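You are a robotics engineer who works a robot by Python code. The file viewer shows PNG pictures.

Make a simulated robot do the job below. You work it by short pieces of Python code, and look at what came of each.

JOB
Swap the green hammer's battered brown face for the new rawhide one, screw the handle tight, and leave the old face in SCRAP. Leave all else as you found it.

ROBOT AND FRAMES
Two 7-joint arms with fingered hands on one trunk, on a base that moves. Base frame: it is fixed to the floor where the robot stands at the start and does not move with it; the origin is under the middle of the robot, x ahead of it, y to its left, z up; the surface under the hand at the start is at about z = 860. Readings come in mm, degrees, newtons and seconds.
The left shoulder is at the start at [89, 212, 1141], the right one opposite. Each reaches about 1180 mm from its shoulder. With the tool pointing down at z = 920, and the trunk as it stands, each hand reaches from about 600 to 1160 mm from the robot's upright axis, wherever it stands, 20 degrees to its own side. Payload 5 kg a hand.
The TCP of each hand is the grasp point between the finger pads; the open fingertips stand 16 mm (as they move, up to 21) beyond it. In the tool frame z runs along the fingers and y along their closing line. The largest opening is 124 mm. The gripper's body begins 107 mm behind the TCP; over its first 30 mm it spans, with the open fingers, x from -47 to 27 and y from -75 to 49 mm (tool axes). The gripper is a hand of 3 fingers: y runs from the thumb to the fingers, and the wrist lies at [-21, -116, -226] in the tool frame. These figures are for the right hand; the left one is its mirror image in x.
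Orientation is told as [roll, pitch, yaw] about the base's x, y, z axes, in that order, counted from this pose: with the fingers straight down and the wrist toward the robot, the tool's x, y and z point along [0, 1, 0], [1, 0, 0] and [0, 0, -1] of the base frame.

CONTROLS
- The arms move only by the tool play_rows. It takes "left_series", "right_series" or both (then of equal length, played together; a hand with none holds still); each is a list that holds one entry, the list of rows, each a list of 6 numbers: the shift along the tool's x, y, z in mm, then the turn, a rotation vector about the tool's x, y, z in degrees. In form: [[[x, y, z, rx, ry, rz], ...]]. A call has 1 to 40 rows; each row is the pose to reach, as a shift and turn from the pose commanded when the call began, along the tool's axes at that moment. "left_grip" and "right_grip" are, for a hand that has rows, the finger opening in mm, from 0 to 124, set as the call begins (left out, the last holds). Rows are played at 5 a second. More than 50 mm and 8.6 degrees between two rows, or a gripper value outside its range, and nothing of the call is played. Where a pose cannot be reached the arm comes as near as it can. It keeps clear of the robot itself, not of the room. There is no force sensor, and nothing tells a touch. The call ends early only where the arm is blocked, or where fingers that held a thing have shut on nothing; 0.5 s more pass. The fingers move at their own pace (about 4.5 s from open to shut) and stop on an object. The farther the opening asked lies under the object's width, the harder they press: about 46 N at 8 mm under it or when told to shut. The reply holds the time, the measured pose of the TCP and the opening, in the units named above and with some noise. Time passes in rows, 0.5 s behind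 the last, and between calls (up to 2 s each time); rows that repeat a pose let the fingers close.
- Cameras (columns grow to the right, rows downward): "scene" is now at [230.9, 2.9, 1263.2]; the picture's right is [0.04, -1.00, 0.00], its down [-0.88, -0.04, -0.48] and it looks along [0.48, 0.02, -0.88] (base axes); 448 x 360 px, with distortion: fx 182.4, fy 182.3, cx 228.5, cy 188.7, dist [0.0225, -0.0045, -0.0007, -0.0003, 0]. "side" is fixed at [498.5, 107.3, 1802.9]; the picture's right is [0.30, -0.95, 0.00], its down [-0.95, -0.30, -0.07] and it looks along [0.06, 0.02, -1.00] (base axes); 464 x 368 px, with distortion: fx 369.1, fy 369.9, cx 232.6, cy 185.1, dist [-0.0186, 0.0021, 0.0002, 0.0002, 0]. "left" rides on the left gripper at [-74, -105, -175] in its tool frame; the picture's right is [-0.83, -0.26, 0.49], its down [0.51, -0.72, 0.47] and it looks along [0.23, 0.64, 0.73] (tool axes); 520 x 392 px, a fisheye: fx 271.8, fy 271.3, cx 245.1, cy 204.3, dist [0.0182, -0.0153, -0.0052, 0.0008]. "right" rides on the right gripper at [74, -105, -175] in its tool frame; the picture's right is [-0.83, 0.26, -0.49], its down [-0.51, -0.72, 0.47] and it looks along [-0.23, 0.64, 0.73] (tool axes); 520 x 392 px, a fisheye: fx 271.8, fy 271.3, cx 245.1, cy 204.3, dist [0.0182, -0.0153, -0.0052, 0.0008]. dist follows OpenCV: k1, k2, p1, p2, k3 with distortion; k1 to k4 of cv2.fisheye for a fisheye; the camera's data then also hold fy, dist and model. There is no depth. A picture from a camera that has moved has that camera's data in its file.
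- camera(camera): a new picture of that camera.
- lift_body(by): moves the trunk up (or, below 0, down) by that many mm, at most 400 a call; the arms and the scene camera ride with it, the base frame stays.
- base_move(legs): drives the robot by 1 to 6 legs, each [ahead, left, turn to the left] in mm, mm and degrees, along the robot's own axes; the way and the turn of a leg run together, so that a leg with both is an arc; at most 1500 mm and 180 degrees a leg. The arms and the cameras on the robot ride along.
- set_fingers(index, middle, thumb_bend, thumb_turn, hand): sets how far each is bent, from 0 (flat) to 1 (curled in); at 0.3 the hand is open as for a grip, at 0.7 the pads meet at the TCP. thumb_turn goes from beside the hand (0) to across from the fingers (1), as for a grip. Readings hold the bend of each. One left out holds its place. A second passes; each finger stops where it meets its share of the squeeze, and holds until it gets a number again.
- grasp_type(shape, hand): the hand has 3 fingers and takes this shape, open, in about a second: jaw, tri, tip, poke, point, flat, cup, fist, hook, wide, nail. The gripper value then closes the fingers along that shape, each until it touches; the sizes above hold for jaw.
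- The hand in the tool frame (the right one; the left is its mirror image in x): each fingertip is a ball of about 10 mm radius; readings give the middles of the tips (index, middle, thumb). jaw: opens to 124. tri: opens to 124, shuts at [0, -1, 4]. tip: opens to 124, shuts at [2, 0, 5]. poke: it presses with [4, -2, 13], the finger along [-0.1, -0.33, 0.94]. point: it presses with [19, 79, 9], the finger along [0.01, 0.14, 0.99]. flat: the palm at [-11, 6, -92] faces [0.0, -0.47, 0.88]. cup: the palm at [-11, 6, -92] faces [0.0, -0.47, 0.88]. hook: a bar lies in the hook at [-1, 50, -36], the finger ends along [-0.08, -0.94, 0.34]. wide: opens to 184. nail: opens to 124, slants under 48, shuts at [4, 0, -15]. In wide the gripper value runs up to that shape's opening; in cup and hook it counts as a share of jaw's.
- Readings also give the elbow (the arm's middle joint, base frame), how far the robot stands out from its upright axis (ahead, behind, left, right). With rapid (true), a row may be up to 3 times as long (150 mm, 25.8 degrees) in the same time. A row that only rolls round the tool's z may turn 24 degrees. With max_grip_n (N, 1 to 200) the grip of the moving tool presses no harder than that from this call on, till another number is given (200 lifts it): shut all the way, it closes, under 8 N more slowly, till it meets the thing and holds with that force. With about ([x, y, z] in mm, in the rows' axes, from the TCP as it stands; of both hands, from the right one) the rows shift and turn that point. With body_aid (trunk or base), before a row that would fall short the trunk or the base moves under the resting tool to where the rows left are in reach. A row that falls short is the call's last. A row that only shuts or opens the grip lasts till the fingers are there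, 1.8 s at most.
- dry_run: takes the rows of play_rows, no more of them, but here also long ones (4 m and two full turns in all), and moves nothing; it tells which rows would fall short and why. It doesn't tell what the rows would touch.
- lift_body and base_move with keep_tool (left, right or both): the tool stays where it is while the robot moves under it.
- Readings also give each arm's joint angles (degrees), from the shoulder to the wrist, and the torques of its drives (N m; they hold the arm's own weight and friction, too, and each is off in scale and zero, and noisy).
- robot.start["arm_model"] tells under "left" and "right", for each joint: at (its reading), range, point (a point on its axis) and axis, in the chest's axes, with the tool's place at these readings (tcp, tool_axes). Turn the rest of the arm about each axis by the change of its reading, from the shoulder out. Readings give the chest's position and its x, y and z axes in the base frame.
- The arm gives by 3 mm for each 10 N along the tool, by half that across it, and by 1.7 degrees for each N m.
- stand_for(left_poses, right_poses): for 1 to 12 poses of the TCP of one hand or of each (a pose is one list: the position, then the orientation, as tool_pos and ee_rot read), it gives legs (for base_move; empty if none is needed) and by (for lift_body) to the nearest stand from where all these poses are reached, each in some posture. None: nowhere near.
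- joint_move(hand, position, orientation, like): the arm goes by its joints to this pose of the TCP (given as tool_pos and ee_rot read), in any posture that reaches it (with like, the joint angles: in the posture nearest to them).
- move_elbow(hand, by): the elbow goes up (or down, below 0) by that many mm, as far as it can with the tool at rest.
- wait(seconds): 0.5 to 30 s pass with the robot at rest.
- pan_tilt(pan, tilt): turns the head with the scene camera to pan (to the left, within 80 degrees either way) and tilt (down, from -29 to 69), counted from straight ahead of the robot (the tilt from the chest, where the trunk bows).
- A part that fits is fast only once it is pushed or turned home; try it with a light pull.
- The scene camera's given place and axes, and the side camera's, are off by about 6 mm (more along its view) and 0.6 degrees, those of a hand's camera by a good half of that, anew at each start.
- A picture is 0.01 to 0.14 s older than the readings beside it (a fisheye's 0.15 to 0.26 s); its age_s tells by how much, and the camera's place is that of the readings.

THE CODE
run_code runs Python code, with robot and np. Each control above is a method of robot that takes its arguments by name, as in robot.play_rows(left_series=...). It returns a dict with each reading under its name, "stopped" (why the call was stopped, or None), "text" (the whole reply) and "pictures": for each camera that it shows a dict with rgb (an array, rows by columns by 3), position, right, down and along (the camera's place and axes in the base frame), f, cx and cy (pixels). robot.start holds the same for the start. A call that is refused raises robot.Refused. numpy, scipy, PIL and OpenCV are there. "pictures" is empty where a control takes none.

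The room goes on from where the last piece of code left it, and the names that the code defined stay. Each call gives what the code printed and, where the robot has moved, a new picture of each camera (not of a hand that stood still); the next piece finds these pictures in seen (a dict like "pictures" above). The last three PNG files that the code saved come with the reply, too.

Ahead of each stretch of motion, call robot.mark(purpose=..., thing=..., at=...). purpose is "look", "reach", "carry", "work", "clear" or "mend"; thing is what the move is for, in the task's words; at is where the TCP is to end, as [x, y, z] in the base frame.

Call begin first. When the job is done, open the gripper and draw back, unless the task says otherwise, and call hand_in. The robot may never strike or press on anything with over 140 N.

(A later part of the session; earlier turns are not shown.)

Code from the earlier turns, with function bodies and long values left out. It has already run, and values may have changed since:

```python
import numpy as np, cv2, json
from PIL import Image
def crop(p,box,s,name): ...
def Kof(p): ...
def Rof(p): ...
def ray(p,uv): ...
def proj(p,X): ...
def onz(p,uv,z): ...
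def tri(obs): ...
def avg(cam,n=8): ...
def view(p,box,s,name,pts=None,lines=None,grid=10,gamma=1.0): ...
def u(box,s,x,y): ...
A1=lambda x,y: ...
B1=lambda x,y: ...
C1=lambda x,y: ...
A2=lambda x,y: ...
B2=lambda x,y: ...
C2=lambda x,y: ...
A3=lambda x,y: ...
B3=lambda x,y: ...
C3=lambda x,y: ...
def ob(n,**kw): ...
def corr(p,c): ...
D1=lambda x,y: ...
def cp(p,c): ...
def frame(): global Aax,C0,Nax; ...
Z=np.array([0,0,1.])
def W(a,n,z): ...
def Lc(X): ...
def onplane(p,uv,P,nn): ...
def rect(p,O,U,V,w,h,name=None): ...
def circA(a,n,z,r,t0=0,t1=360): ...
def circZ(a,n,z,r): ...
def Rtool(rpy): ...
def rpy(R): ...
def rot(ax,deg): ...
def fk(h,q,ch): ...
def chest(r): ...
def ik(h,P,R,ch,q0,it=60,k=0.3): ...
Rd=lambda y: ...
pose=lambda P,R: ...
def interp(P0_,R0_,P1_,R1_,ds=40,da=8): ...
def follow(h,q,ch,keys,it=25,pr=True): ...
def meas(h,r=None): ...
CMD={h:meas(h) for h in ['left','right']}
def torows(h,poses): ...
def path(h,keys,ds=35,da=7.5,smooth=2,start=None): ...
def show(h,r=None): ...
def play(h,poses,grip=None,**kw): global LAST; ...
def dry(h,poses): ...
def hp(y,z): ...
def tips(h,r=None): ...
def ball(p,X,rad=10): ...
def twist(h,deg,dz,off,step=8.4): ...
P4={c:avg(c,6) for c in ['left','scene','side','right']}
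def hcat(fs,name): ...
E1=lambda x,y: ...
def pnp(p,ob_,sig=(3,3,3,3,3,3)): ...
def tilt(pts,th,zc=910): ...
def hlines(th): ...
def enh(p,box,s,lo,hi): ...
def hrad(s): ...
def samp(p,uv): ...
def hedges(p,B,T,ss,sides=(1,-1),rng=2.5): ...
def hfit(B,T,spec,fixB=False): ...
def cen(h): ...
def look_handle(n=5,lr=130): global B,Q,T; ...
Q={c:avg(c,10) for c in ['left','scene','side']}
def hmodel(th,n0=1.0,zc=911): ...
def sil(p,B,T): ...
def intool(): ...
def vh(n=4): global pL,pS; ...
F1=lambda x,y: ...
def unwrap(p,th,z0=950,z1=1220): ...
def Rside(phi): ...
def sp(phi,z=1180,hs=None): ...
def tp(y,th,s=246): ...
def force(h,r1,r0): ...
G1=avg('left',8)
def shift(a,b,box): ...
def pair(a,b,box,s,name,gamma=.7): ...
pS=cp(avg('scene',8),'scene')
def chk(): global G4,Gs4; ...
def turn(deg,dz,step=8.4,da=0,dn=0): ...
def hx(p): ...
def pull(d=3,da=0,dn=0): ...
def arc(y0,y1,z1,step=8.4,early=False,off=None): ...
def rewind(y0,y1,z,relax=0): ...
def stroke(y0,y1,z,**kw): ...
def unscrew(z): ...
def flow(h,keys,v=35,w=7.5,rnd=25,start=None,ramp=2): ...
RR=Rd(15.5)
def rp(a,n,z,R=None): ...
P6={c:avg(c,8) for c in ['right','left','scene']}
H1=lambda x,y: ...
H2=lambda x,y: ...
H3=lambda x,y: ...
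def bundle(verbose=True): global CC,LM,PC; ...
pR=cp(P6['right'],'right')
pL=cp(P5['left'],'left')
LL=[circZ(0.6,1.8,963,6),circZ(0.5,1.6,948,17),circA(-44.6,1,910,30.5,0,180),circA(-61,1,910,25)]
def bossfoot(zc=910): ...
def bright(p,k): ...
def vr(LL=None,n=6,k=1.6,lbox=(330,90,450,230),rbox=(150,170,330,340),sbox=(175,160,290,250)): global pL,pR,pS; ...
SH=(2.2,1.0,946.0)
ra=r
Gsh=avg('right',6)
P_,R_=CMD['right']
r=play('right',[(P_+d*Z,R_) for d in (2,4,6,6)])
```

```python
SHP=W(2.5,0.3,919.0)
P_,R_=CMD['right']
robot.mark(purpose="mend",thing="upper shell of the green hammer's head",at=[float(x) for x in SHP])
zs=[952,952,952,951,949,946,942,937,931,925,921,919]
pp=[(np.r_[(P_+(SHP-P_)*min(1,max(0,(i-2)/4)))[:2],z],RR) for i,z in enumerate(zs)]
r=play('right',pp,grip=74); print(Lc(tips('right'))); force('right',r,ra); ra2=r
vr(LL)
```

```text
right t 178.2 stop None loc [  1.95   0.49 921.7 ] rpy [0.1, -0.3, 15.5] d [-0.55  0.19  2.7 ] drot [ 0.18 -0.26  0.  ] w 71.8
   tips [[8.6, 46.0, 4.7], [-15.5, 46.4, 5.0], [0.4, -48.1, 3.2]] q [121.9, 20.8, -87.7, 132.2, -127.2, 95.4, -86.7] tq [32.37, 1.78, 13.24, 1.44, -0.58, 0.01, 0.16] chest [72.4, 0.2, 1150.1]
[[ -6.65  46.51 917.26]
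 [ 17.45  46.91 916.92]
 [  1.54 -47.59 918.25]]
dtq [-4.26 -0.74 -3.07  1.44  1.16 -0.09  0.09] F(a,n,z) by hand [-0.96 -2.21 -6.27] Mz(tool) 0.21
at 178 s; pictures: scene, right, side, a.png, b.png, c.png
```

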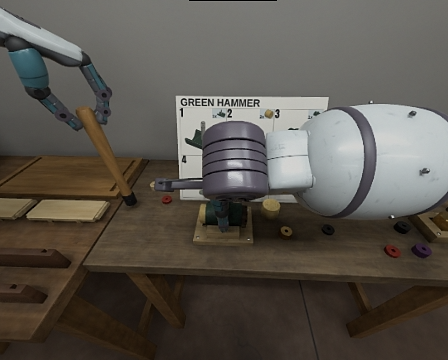

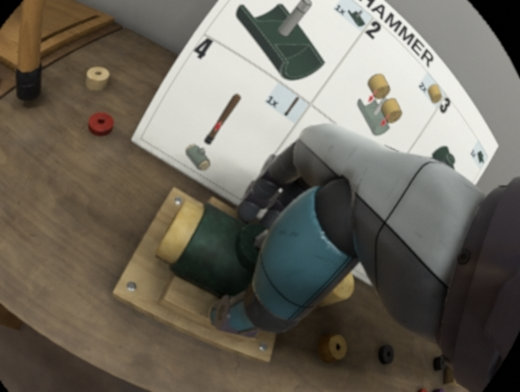

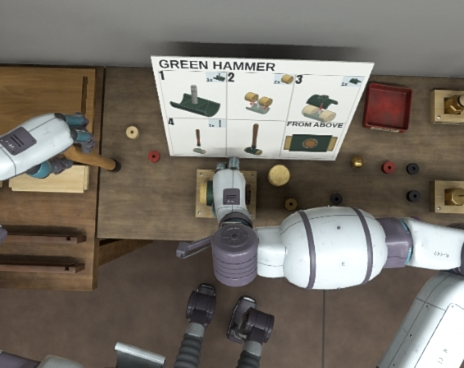

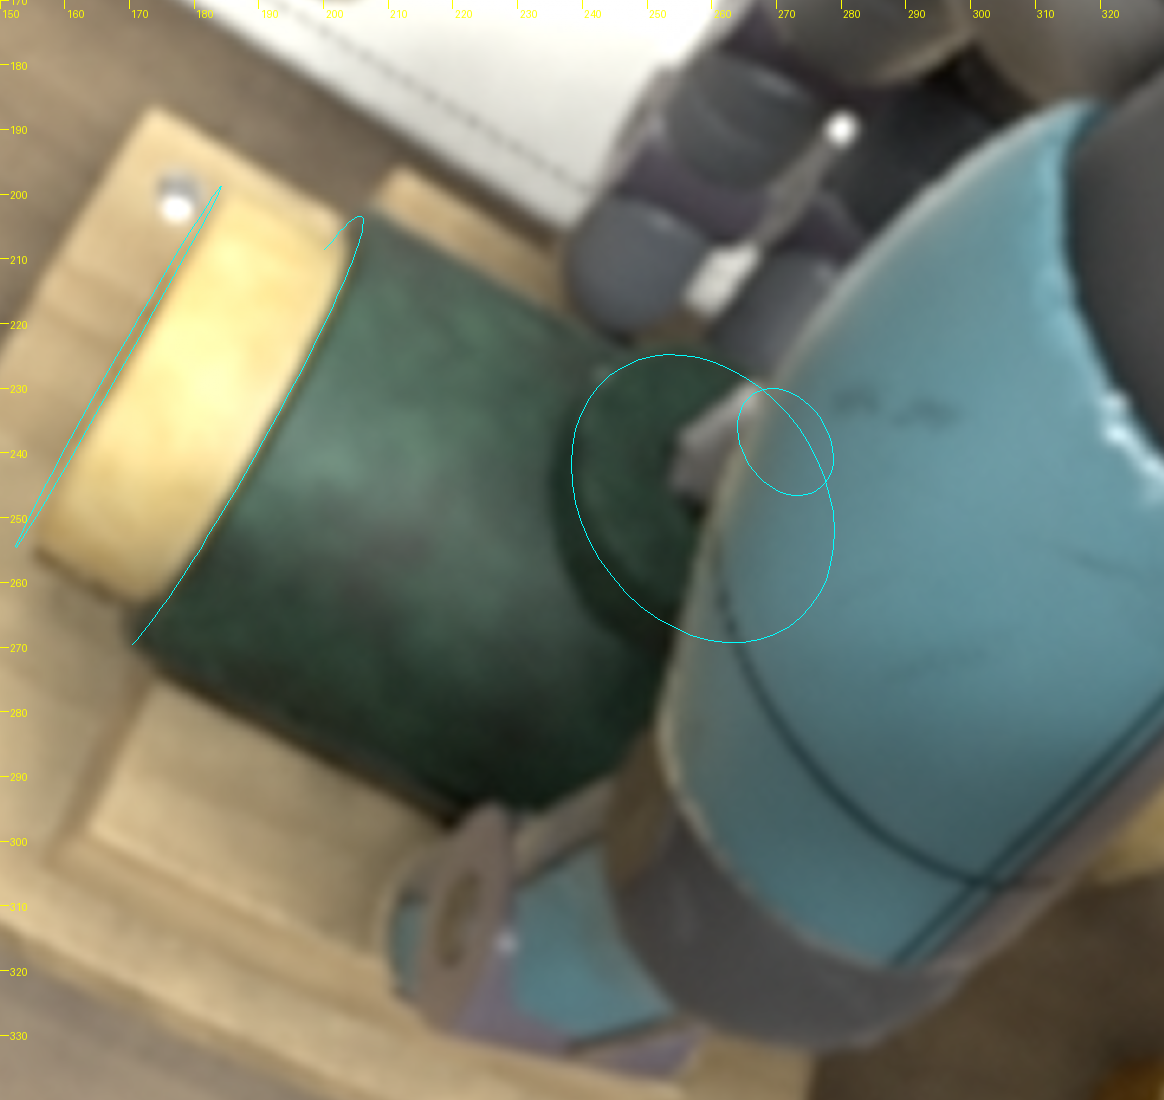

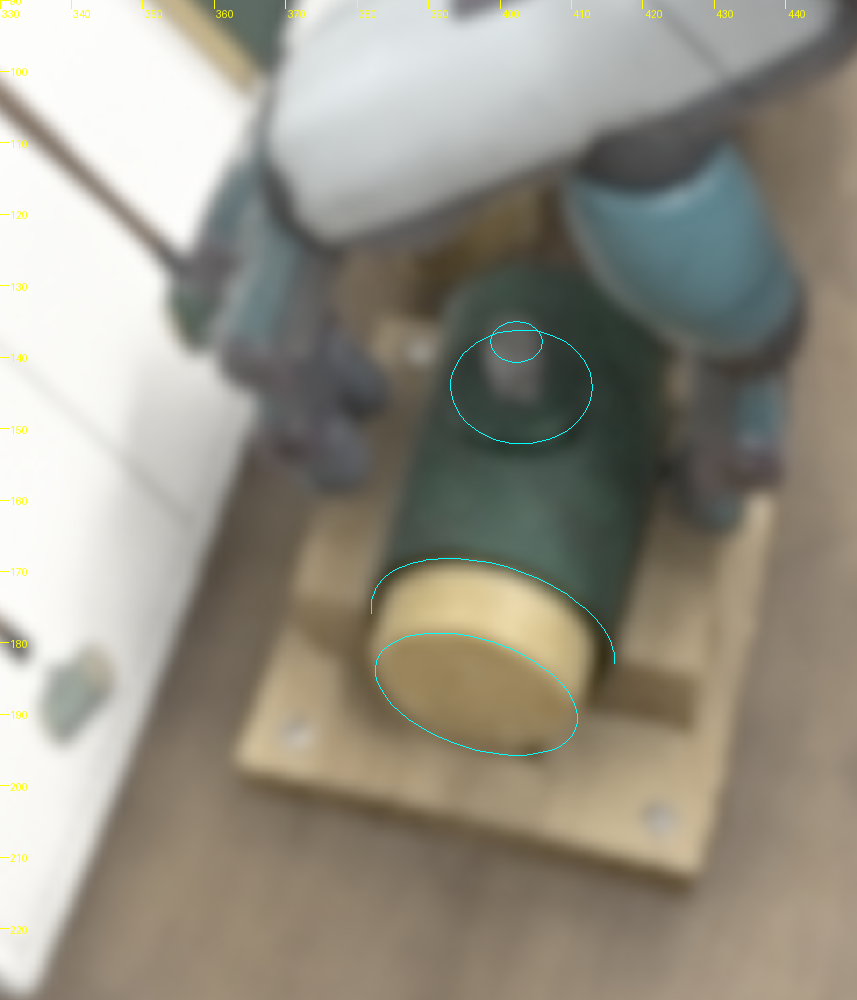

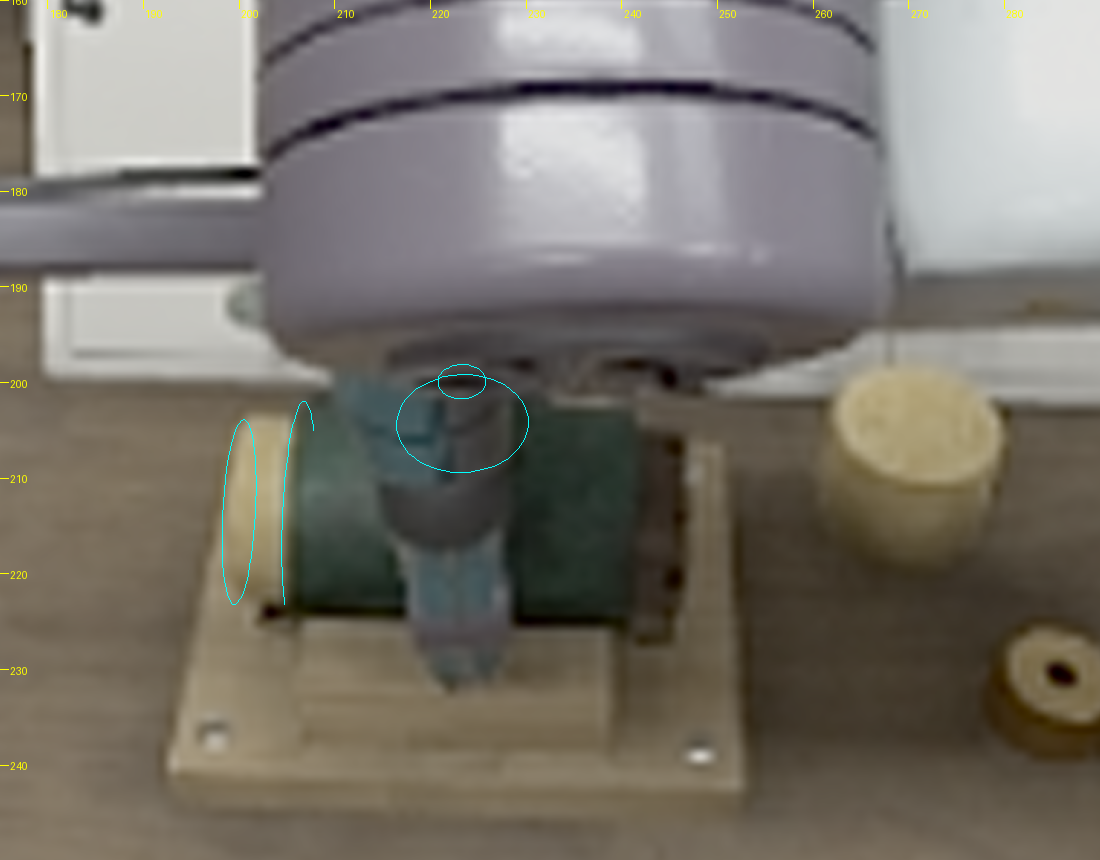

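```python
SHP=W(2.5,0.3,921.3)
r=play('right',[(SHP,RR)]*4,grip=46,max_grip_n=30); print(Lc(tips('right'))); force('right',r,ra); rb=r
Gsh=avg('right',6); GshL=avg('left',6)
robot.mark(purpose="carry",thing="upper shell of the green hammer's head",at=[float(x) for x in SHP+8*Z])
r=play('right',[(SHP+d*Z,RR) for d in (2,5,8,8)]); print(Lc(tips('right'))); force('right',r,ra)
vr(LL)
pair(bright(Gsh,1.6),bright(pR,1.6),(150,185,270,330),6,'c.png',gamma=.8)
```

```text
right t 179.5 stop None loc [  2.67  -1.79 921.6 ] rpy [0.1, 0.1, 15.6] d [ 0.17 -2.09  0.3 ] drot [0.07 0.12 0.1 ] w 52.5
   tips [[8.1, 35.8, 4.9], [-15.9, 35.7, 3.9], [0.1, -37.6, 3.1]] q [121.9, 20.8, -87.5, 132.2, -126.7, 95.3, -86.8] tq [34.5, 1.39, 15.39, 0.06, -1.86, 0.22, 0.15] chest [71.7, 1.0, 1150.5]
[[ -5.5   33.99 916.65]
 [ 18.5   33.93 917.61]
 [  2.63 -39.39 918.57]]
dtq [-2.13 -1.13 -0.92  0.06 -0.12  0.12  0.08] F(a,n,z) by hand [-0.32  1.3  -2.33] Mz(tool) 0.09
right t 180.8 stop None loc [  3.01  -0.94 927.3 ] rpy [0.0, 0.1, 15.6] d [ 0.51 -1.24 -2.  ] drot [-0.03  0.1   0.1 ] w 49.8
   tips [[7.9, 35.1, 5.2], [-14.5, 34.6, 4.4], [0.1, -37.1, 3.6]] q [122.3, 20.8, -87.0, 132.1, -126.0, 95.5, -87.0] tq [38.32, 4.28, 18.38, -2.08, -2.87, 0.22, 0.13] chest [72.2, 1.1, 1150.5]
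[[ -4.95  34.13 922.04]
 [ 17.45  33.67 922.84]
 [  2.97 -38.05 923.76]]
dtq [ 1.69  1.76  2.07 -2.08 -1.13  0.12  0.06] F(a,n,z) by hand [0.42 3.83 2.67] Mz(tool) -0.02
at 181 s; pictures: scene, right, side, a.png, b.png, c.png
```

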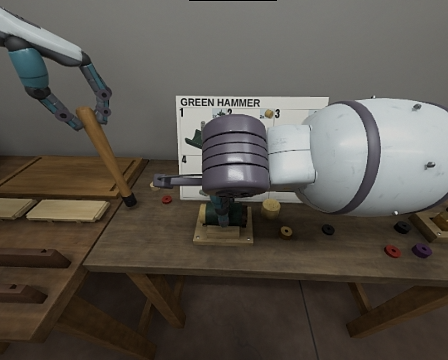

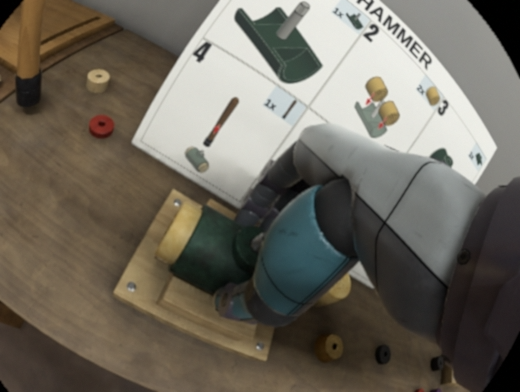

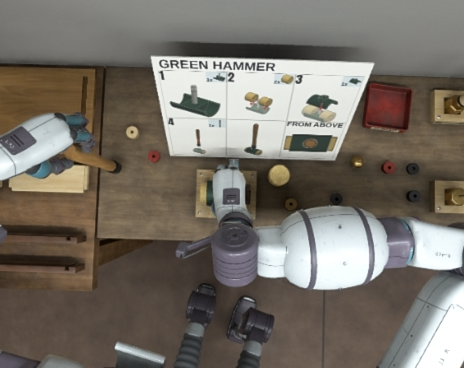

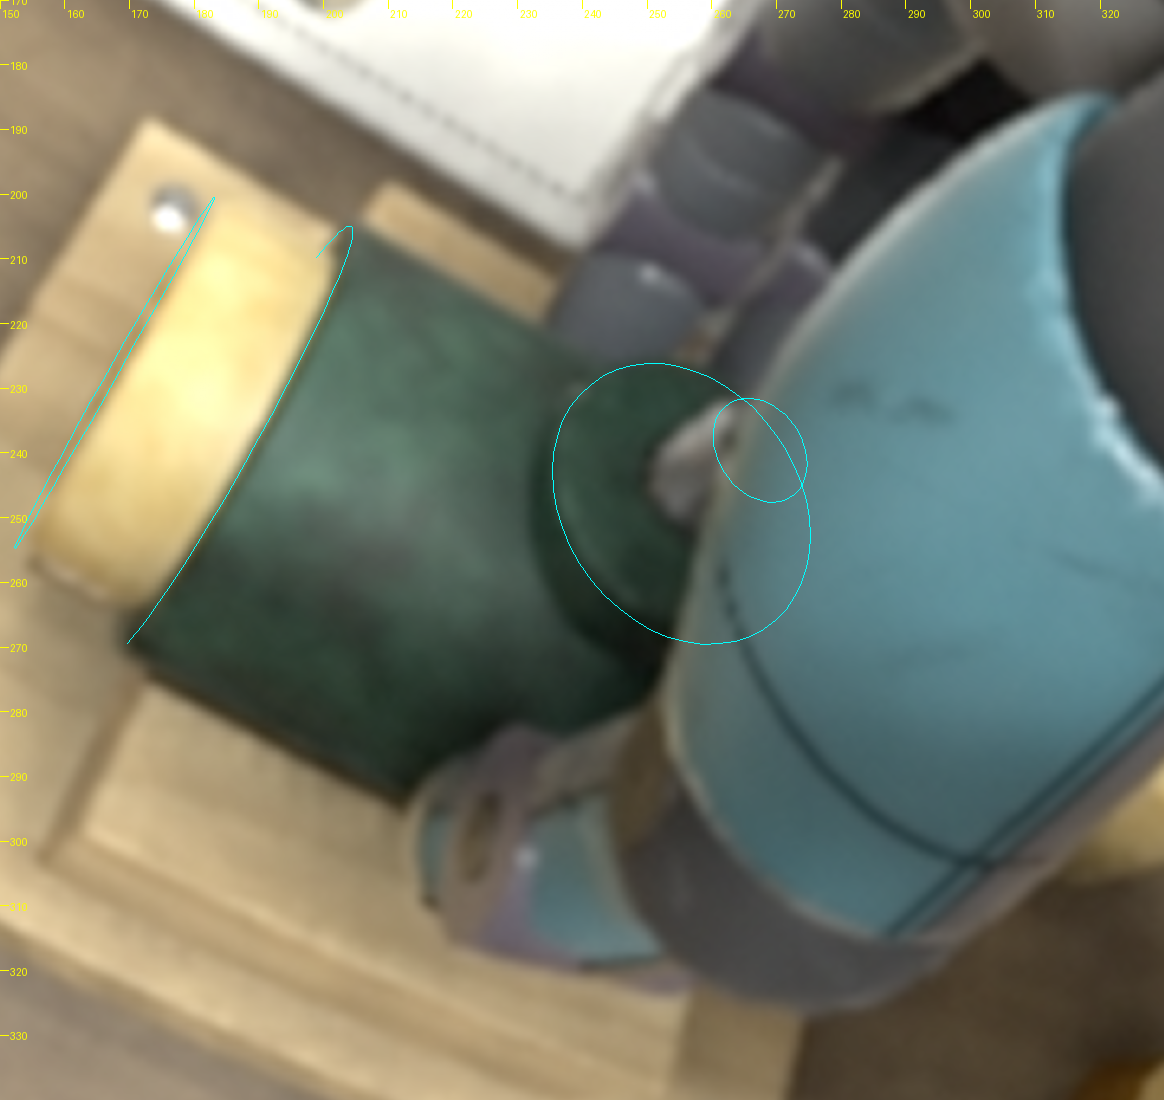

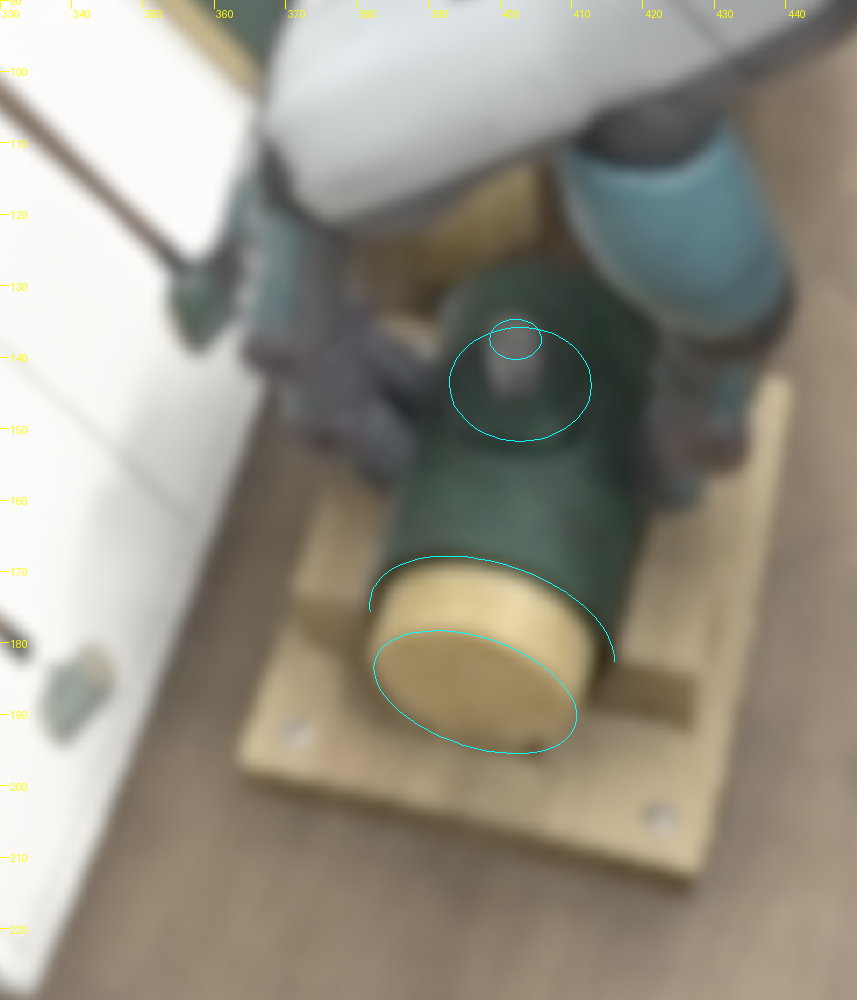

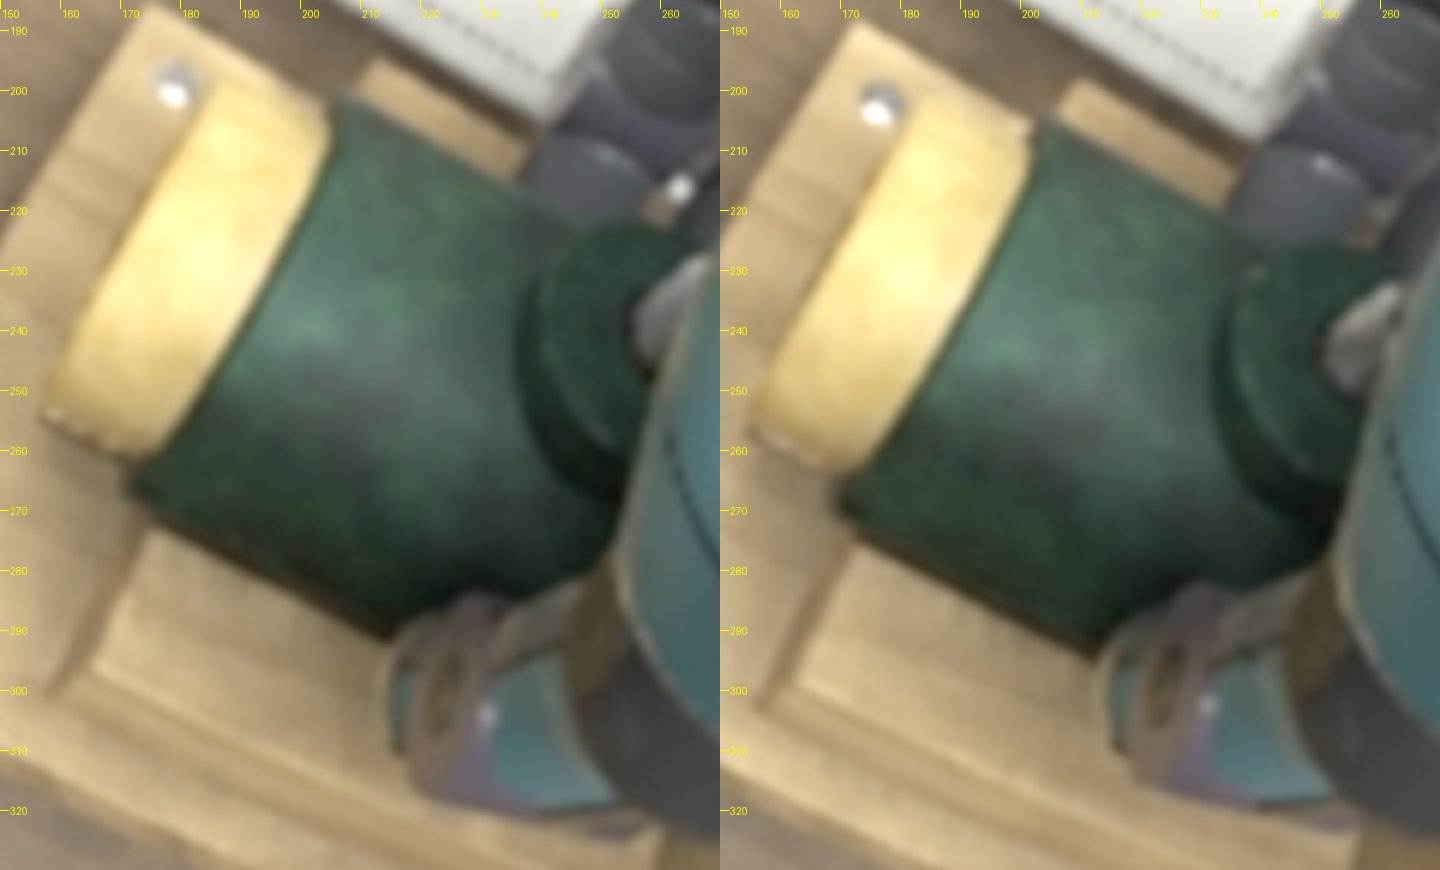

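```python
nowL=avg('left',12)
for nm,b in [('gripped',GshL),('now',nowL)]:
    a=P6['left']
    print(nm,'plate',shift(a,b,(415,197,432,216)),'plate2',shift(a,b,(362,186,378,202)),'face',shift(a,b,(383,180,410,198)),'shellend',shift(a,b,(386,165,410,174)),'stud',shift(a,b,(396,132,408,147)),'shellfar',shift(a,b,(397,123,412,131)))
print('hand',shift(GshL,nowL,(362,110,385,128)))
def top(p,z,box=(-70,30,-45,45),s=7,k=2.0):
    a0,a1,n0,n1=box
    return rect(bright(p,k),W(a0,n1,z),Aax*(a1-a0),-Nax*(n1-n0),int((a1-a0)*s),int((n1-n0)*s))
Image.fromarray(np.hstack([top(cp(P6['right'],'right'),947),top(cp(avg('right',12),'right'),947)])).save('a.png')
view(bright(cp(avg('right',16),'right'),4),(150,235,230,310),14,'b.png',gamma=.8)
view(bright(P4['scene'],1.0),(190,195,255,245),14,'c.png',gamma=.6)
pair(bright(Q['scene'],1.5),bright(G1,1.5),(190,195,255,245),10,'c.png')
```

```text
gripped plate [-0.1  -0.02] plate2 [-0.27 -0.07] face [-0.33 -0.06] shellend [ 0.17 -0.65] stud [-0.66 -0.06] shellfar [-0.71  0.6 ]
now plate [ 0.18 -0.15] plate2 [-0.02 -0.17] face [ 0.08 -0.06] shellend [ 0.44 -0.77] stud [-0.26 -0.6 ] shellfar [-0.19  0.78]
hand [-0.45 -2.49]
at 181 s; pictures: a.png, b.png, c.png
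```

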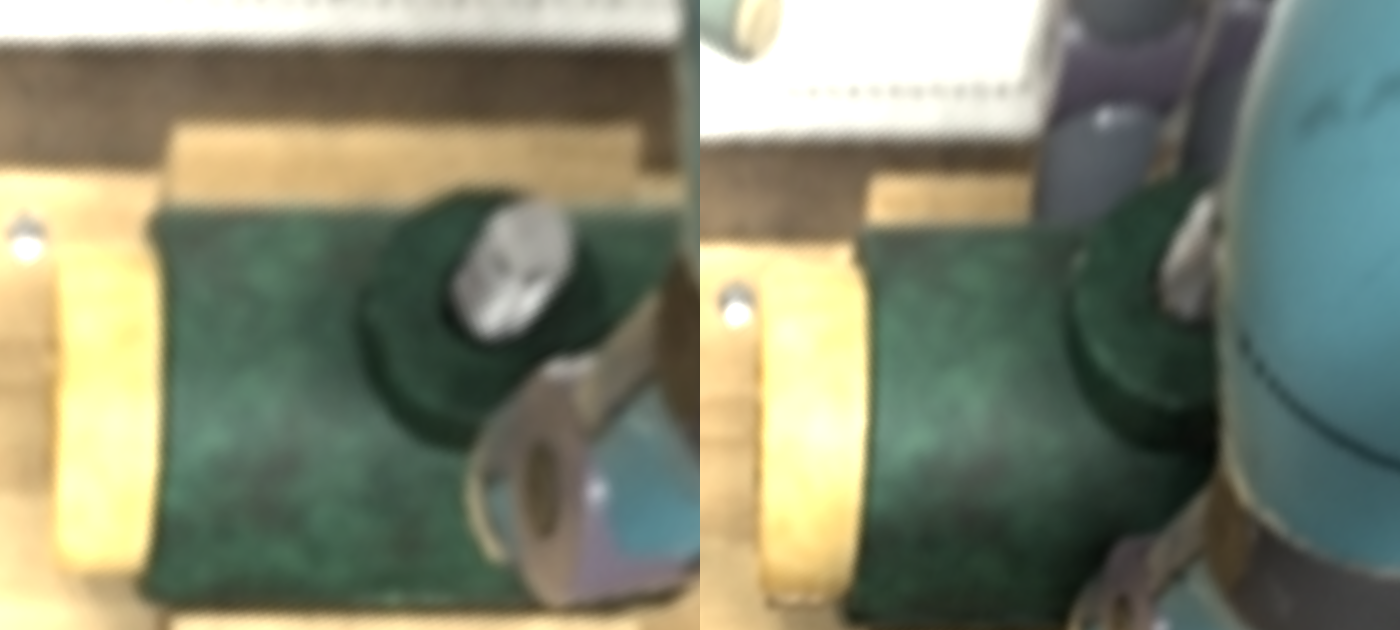

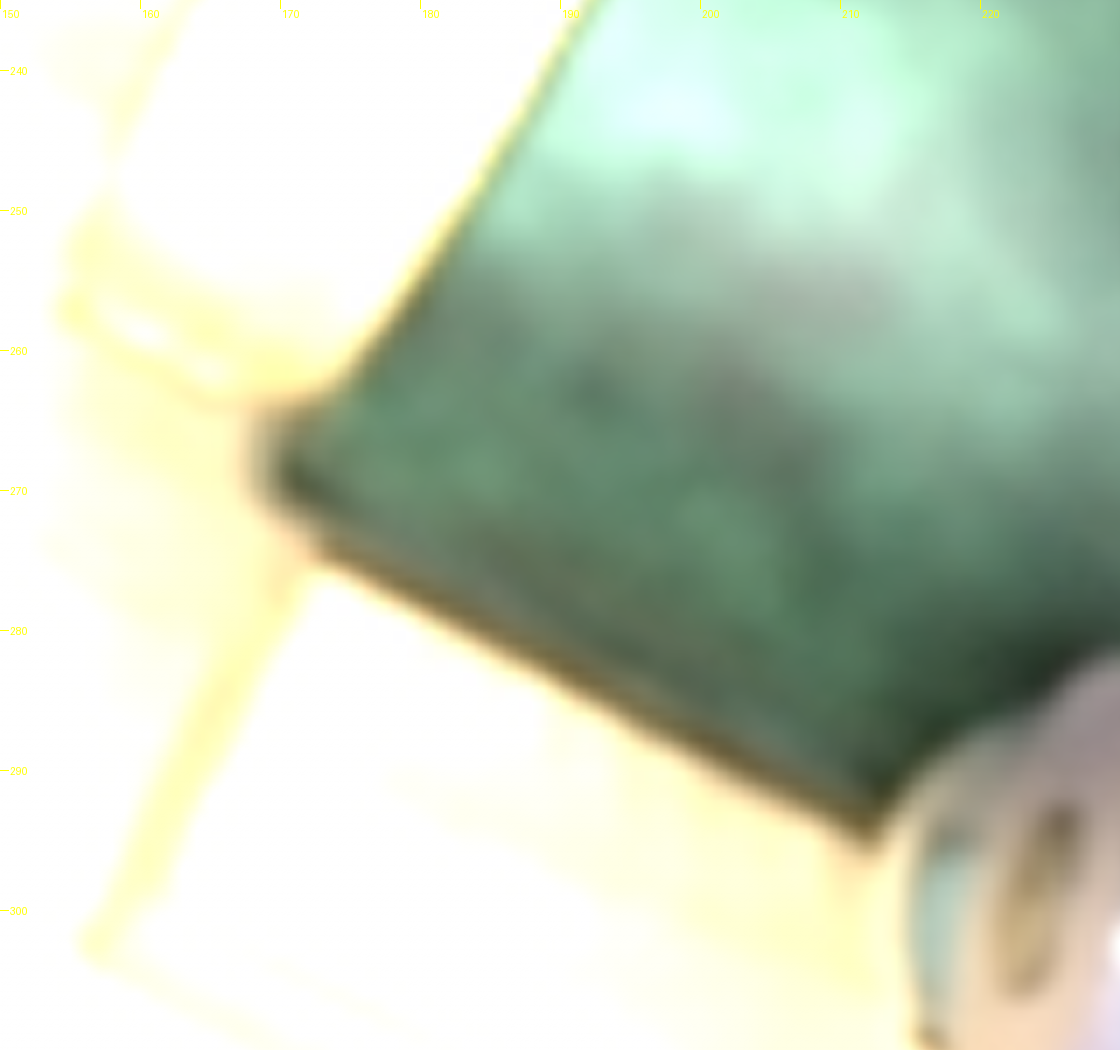

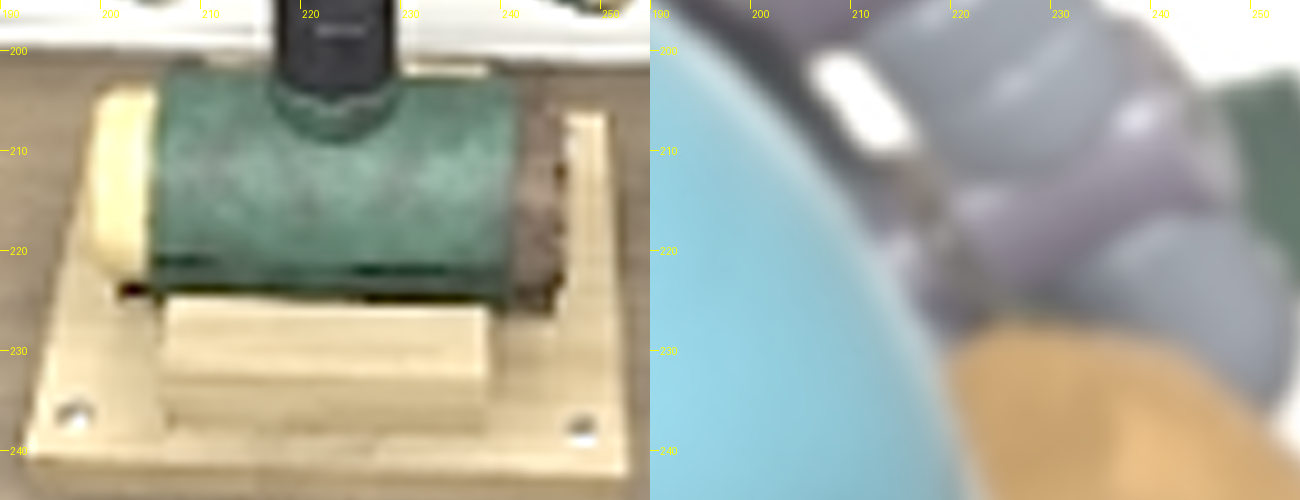

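```python
RS=rot(Aax,-3.5)@RR
SHP=W(1.8,-0.8,918.0)
robot.mark(purpose="mend",thing="upper shell of the green hammer's head",at=[float(x) for x in SHP])
r=play('right',[CMD['right']]*2+flow('right',[(SHP,RS)],v=4,rnd=0,ramp=1),grip=63); print(Lc(tips('right'))); force('right',r,ra); ra2=r
r=play('right',[(SHP,RS)]*6,grip=36,max_grip_n=200); print(Lc(tips('right'))); force('right',r,ra); rb=r
vr(LL); Gsh=pR; GshL=pL
```

```text
right t 183.3 stop None loc [  1.     0.44 922.8 ] rpy [0.2, 2.4, 15.4] d [-0.8   1.24  4.8 ] drot [ 0.49 -1.01 -0.11] w 63.2
   tips [[8.5, 41.0, 5.1], [-15.1, 41.0, 5.3], [-0.5, -42.6, 4.8]] q [121.8, 20.7, -86.5, 130.7, -123.9, 95.0, -87.9] tq [29.04, 1.66, 10.69, 0.5, 0.64, -0.13, -0.11] chest [71.6, 0.8, 1150.6]
[[ -7.44  41.21 916.02]
 [ 16.16  41.15 915.74]
 [  1.41 -42.32 919.79]]
dtq [-7.59 -0.86 -5.62  0.5   2.38 -0.23 -0.18] F(a,n,z) by hand [ -1.33  -3.7  -13.41] Mz(tool) 0.01
right t 185.2 stop None loc [  0.97  -0.07 922.7 ] rpy [0.1, 3.0, 15.5] d [-0.83  0.73  4.7 ] drot [ 0.23 -0.46 -0.01] w 44.7
   tips [[9.3, 35.5, 4.8], [-15.2, 34.4, 5.4], [-0.1, -36.9, 4.2]] q [121.9, 20.6, -86.4, 130.4, -123.2, 95.1, -88.2] tq [29.54, 0.79, 12.09, -0.02, 0.19, 0.06, -0.06] chest [71.6, 0.9, 1150.5]
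[[ -8.34  35.13 916.06]
 [ 16.16  34.   915.48]
 [  1.06 -37.14 920.44]]
dtq [-7.09 -1.73 -4.22 -0.02  1.93 -0.04 -0.13] F(a,n,z) by hand [ -0.83  -3.05 -10.97] Mz(tool) 0.05
at 185 s; pictures: scene, right, side, a.png, b.png, c.png
```

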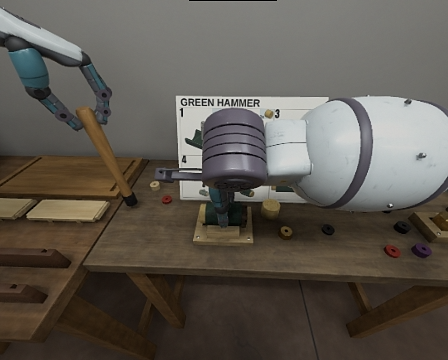

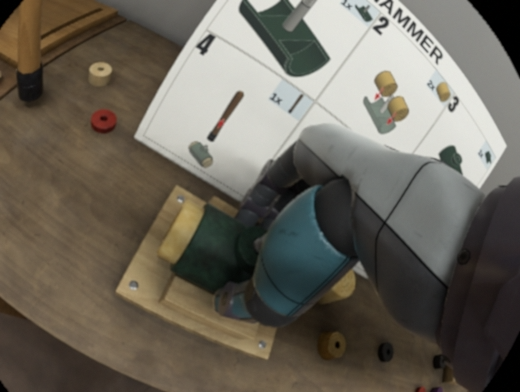

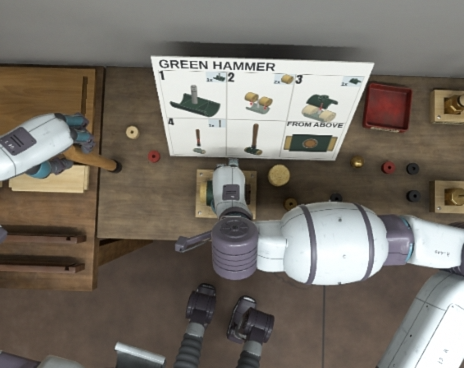

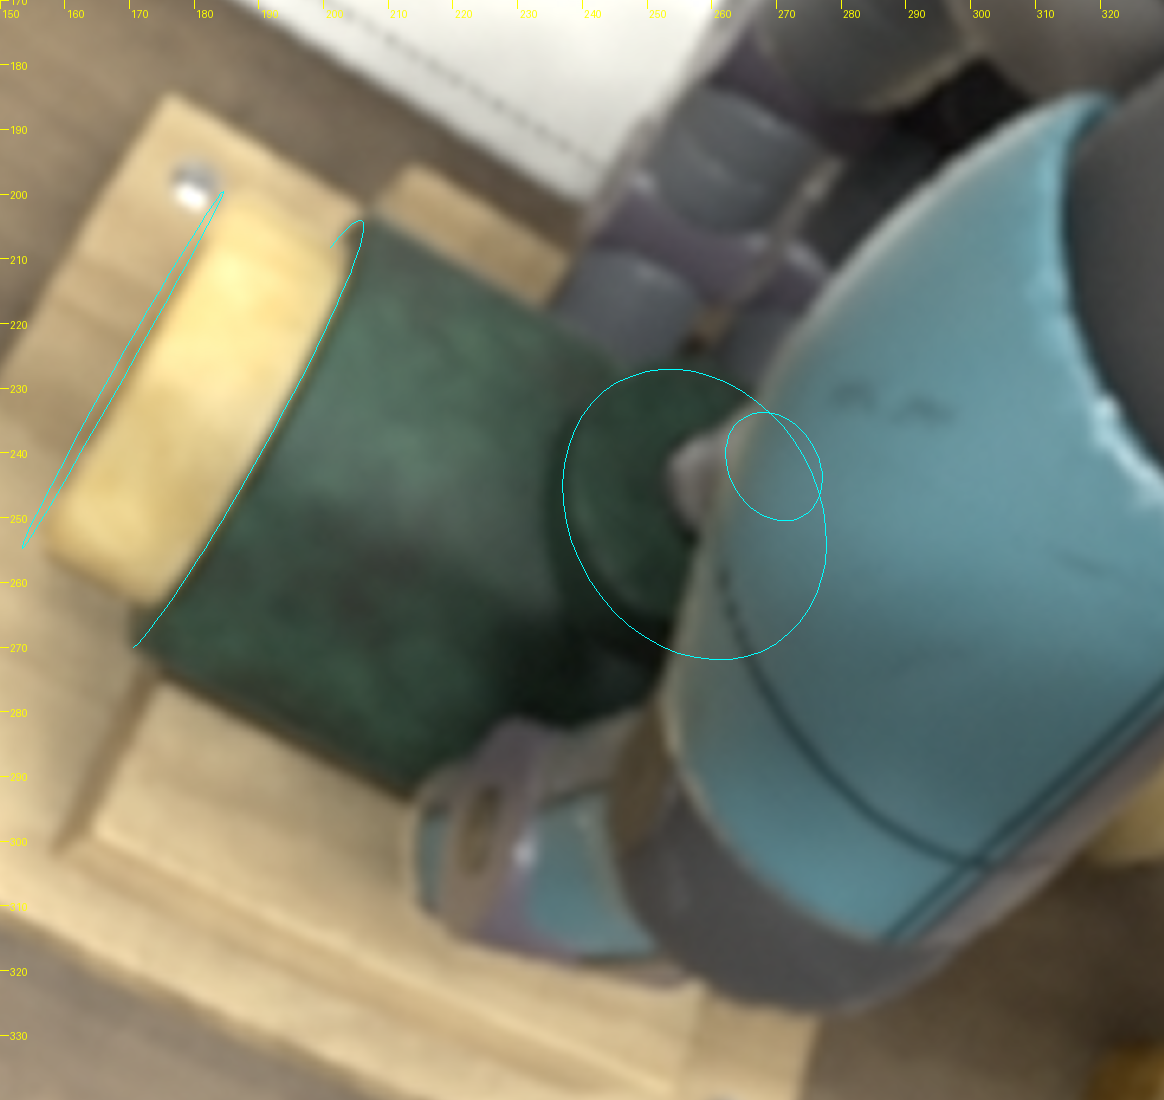

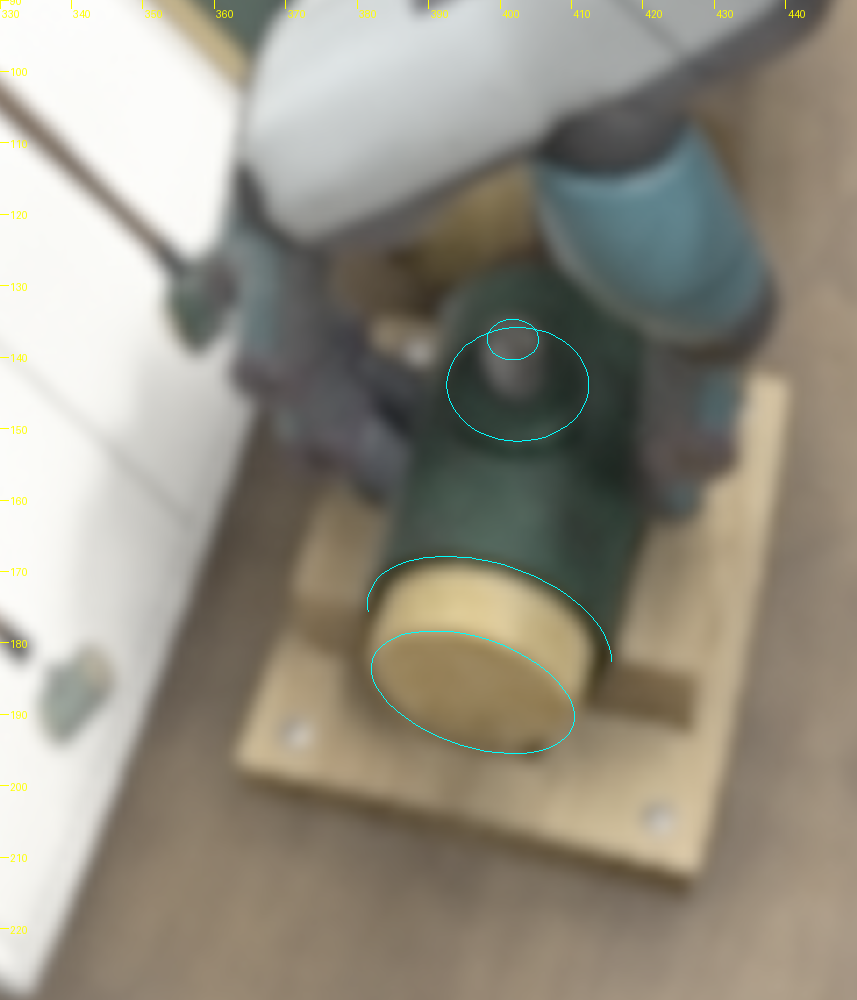

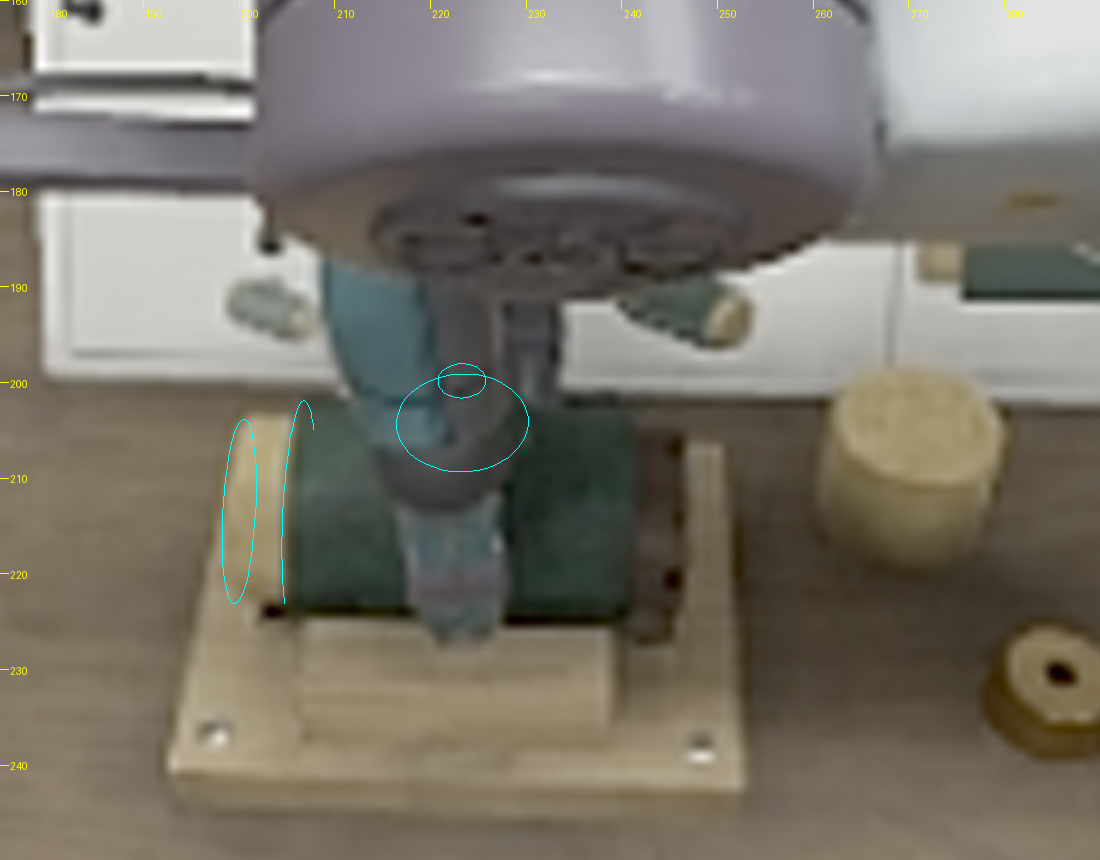

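```python
robot.mark(purpose="carry",thing="upper shell of the green hammer's head",at=[float(x) for x in SHP+10*Z])
r=play('right',[(SHP+d*Z,RS) for d in (3,6,8,10,10)]); print(Lc(tips('right'))); force('right',r,ra); print(r['right_bend'],rb['right_bend'])
vr(LL)
print('hand',shift(GshL,pL,(358,110,385,128)),'shellend',shift(GshL,pL,(386,165,410,174)),'plate',shift(GshL,pL,(415,197,432,216)))
print('right cam shell end',shift(Gsh,pR,(168,258,182,274)),'boss',shift(Gsh,pR,(232,235,252,262)),'screw',shift(Gsh,pR,(170,192,186,206)))
pair(bright(Gsh,1.6),bright(pR,1.6),(150,180,270,330),6,'c.png',gamma=.8)
```

```text
right t 186.4 stop None loc [  1.08   1.46 926.  ] rpy [0.1, 3.4, 15.4] d [-0.72  2.26 -2.  ] drot [ 0.12 -0.07 -0.11] w 43.6
   tips [[9.4, 33.8, 3.9], [-15.2, 34.4, 5.4], [-0.1, -36.9, 4.2]] q [122.1, 20.6, -86.1, 130.3, -122.5, 95.2, -88.4] tq [37.77, 2.68, 19.46, -0.24, -2.18, -0.22, 0.16] chest [72.7, 0.4, 1150.2]
[[ -8.27  34.99 920.12]
 [ 16.33  35.45 918.54]
 [  1.1  -35.63 924.  ]]
dtq [ 1.14  0.16  3.15 -0.24 -0.44 -0.32  0.09] F(a,n,z) by hand [-0.87 -0.24  5.07] Mz(tool) 0.00
[0.55, 0.54, 0.57, 1.0] [0.54, 0.54, 0.57, 1.0]
hand [ 0.09 -0.46] shellend [ 0.34 -0.04] plate [0.4  0.03]
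right cam shell end [-0.41  0.15] boss [-1.43  0.16] screw [-0.27  0.49]
at 186 s; pictures: scene, side, a.png, b.png, c.png
```

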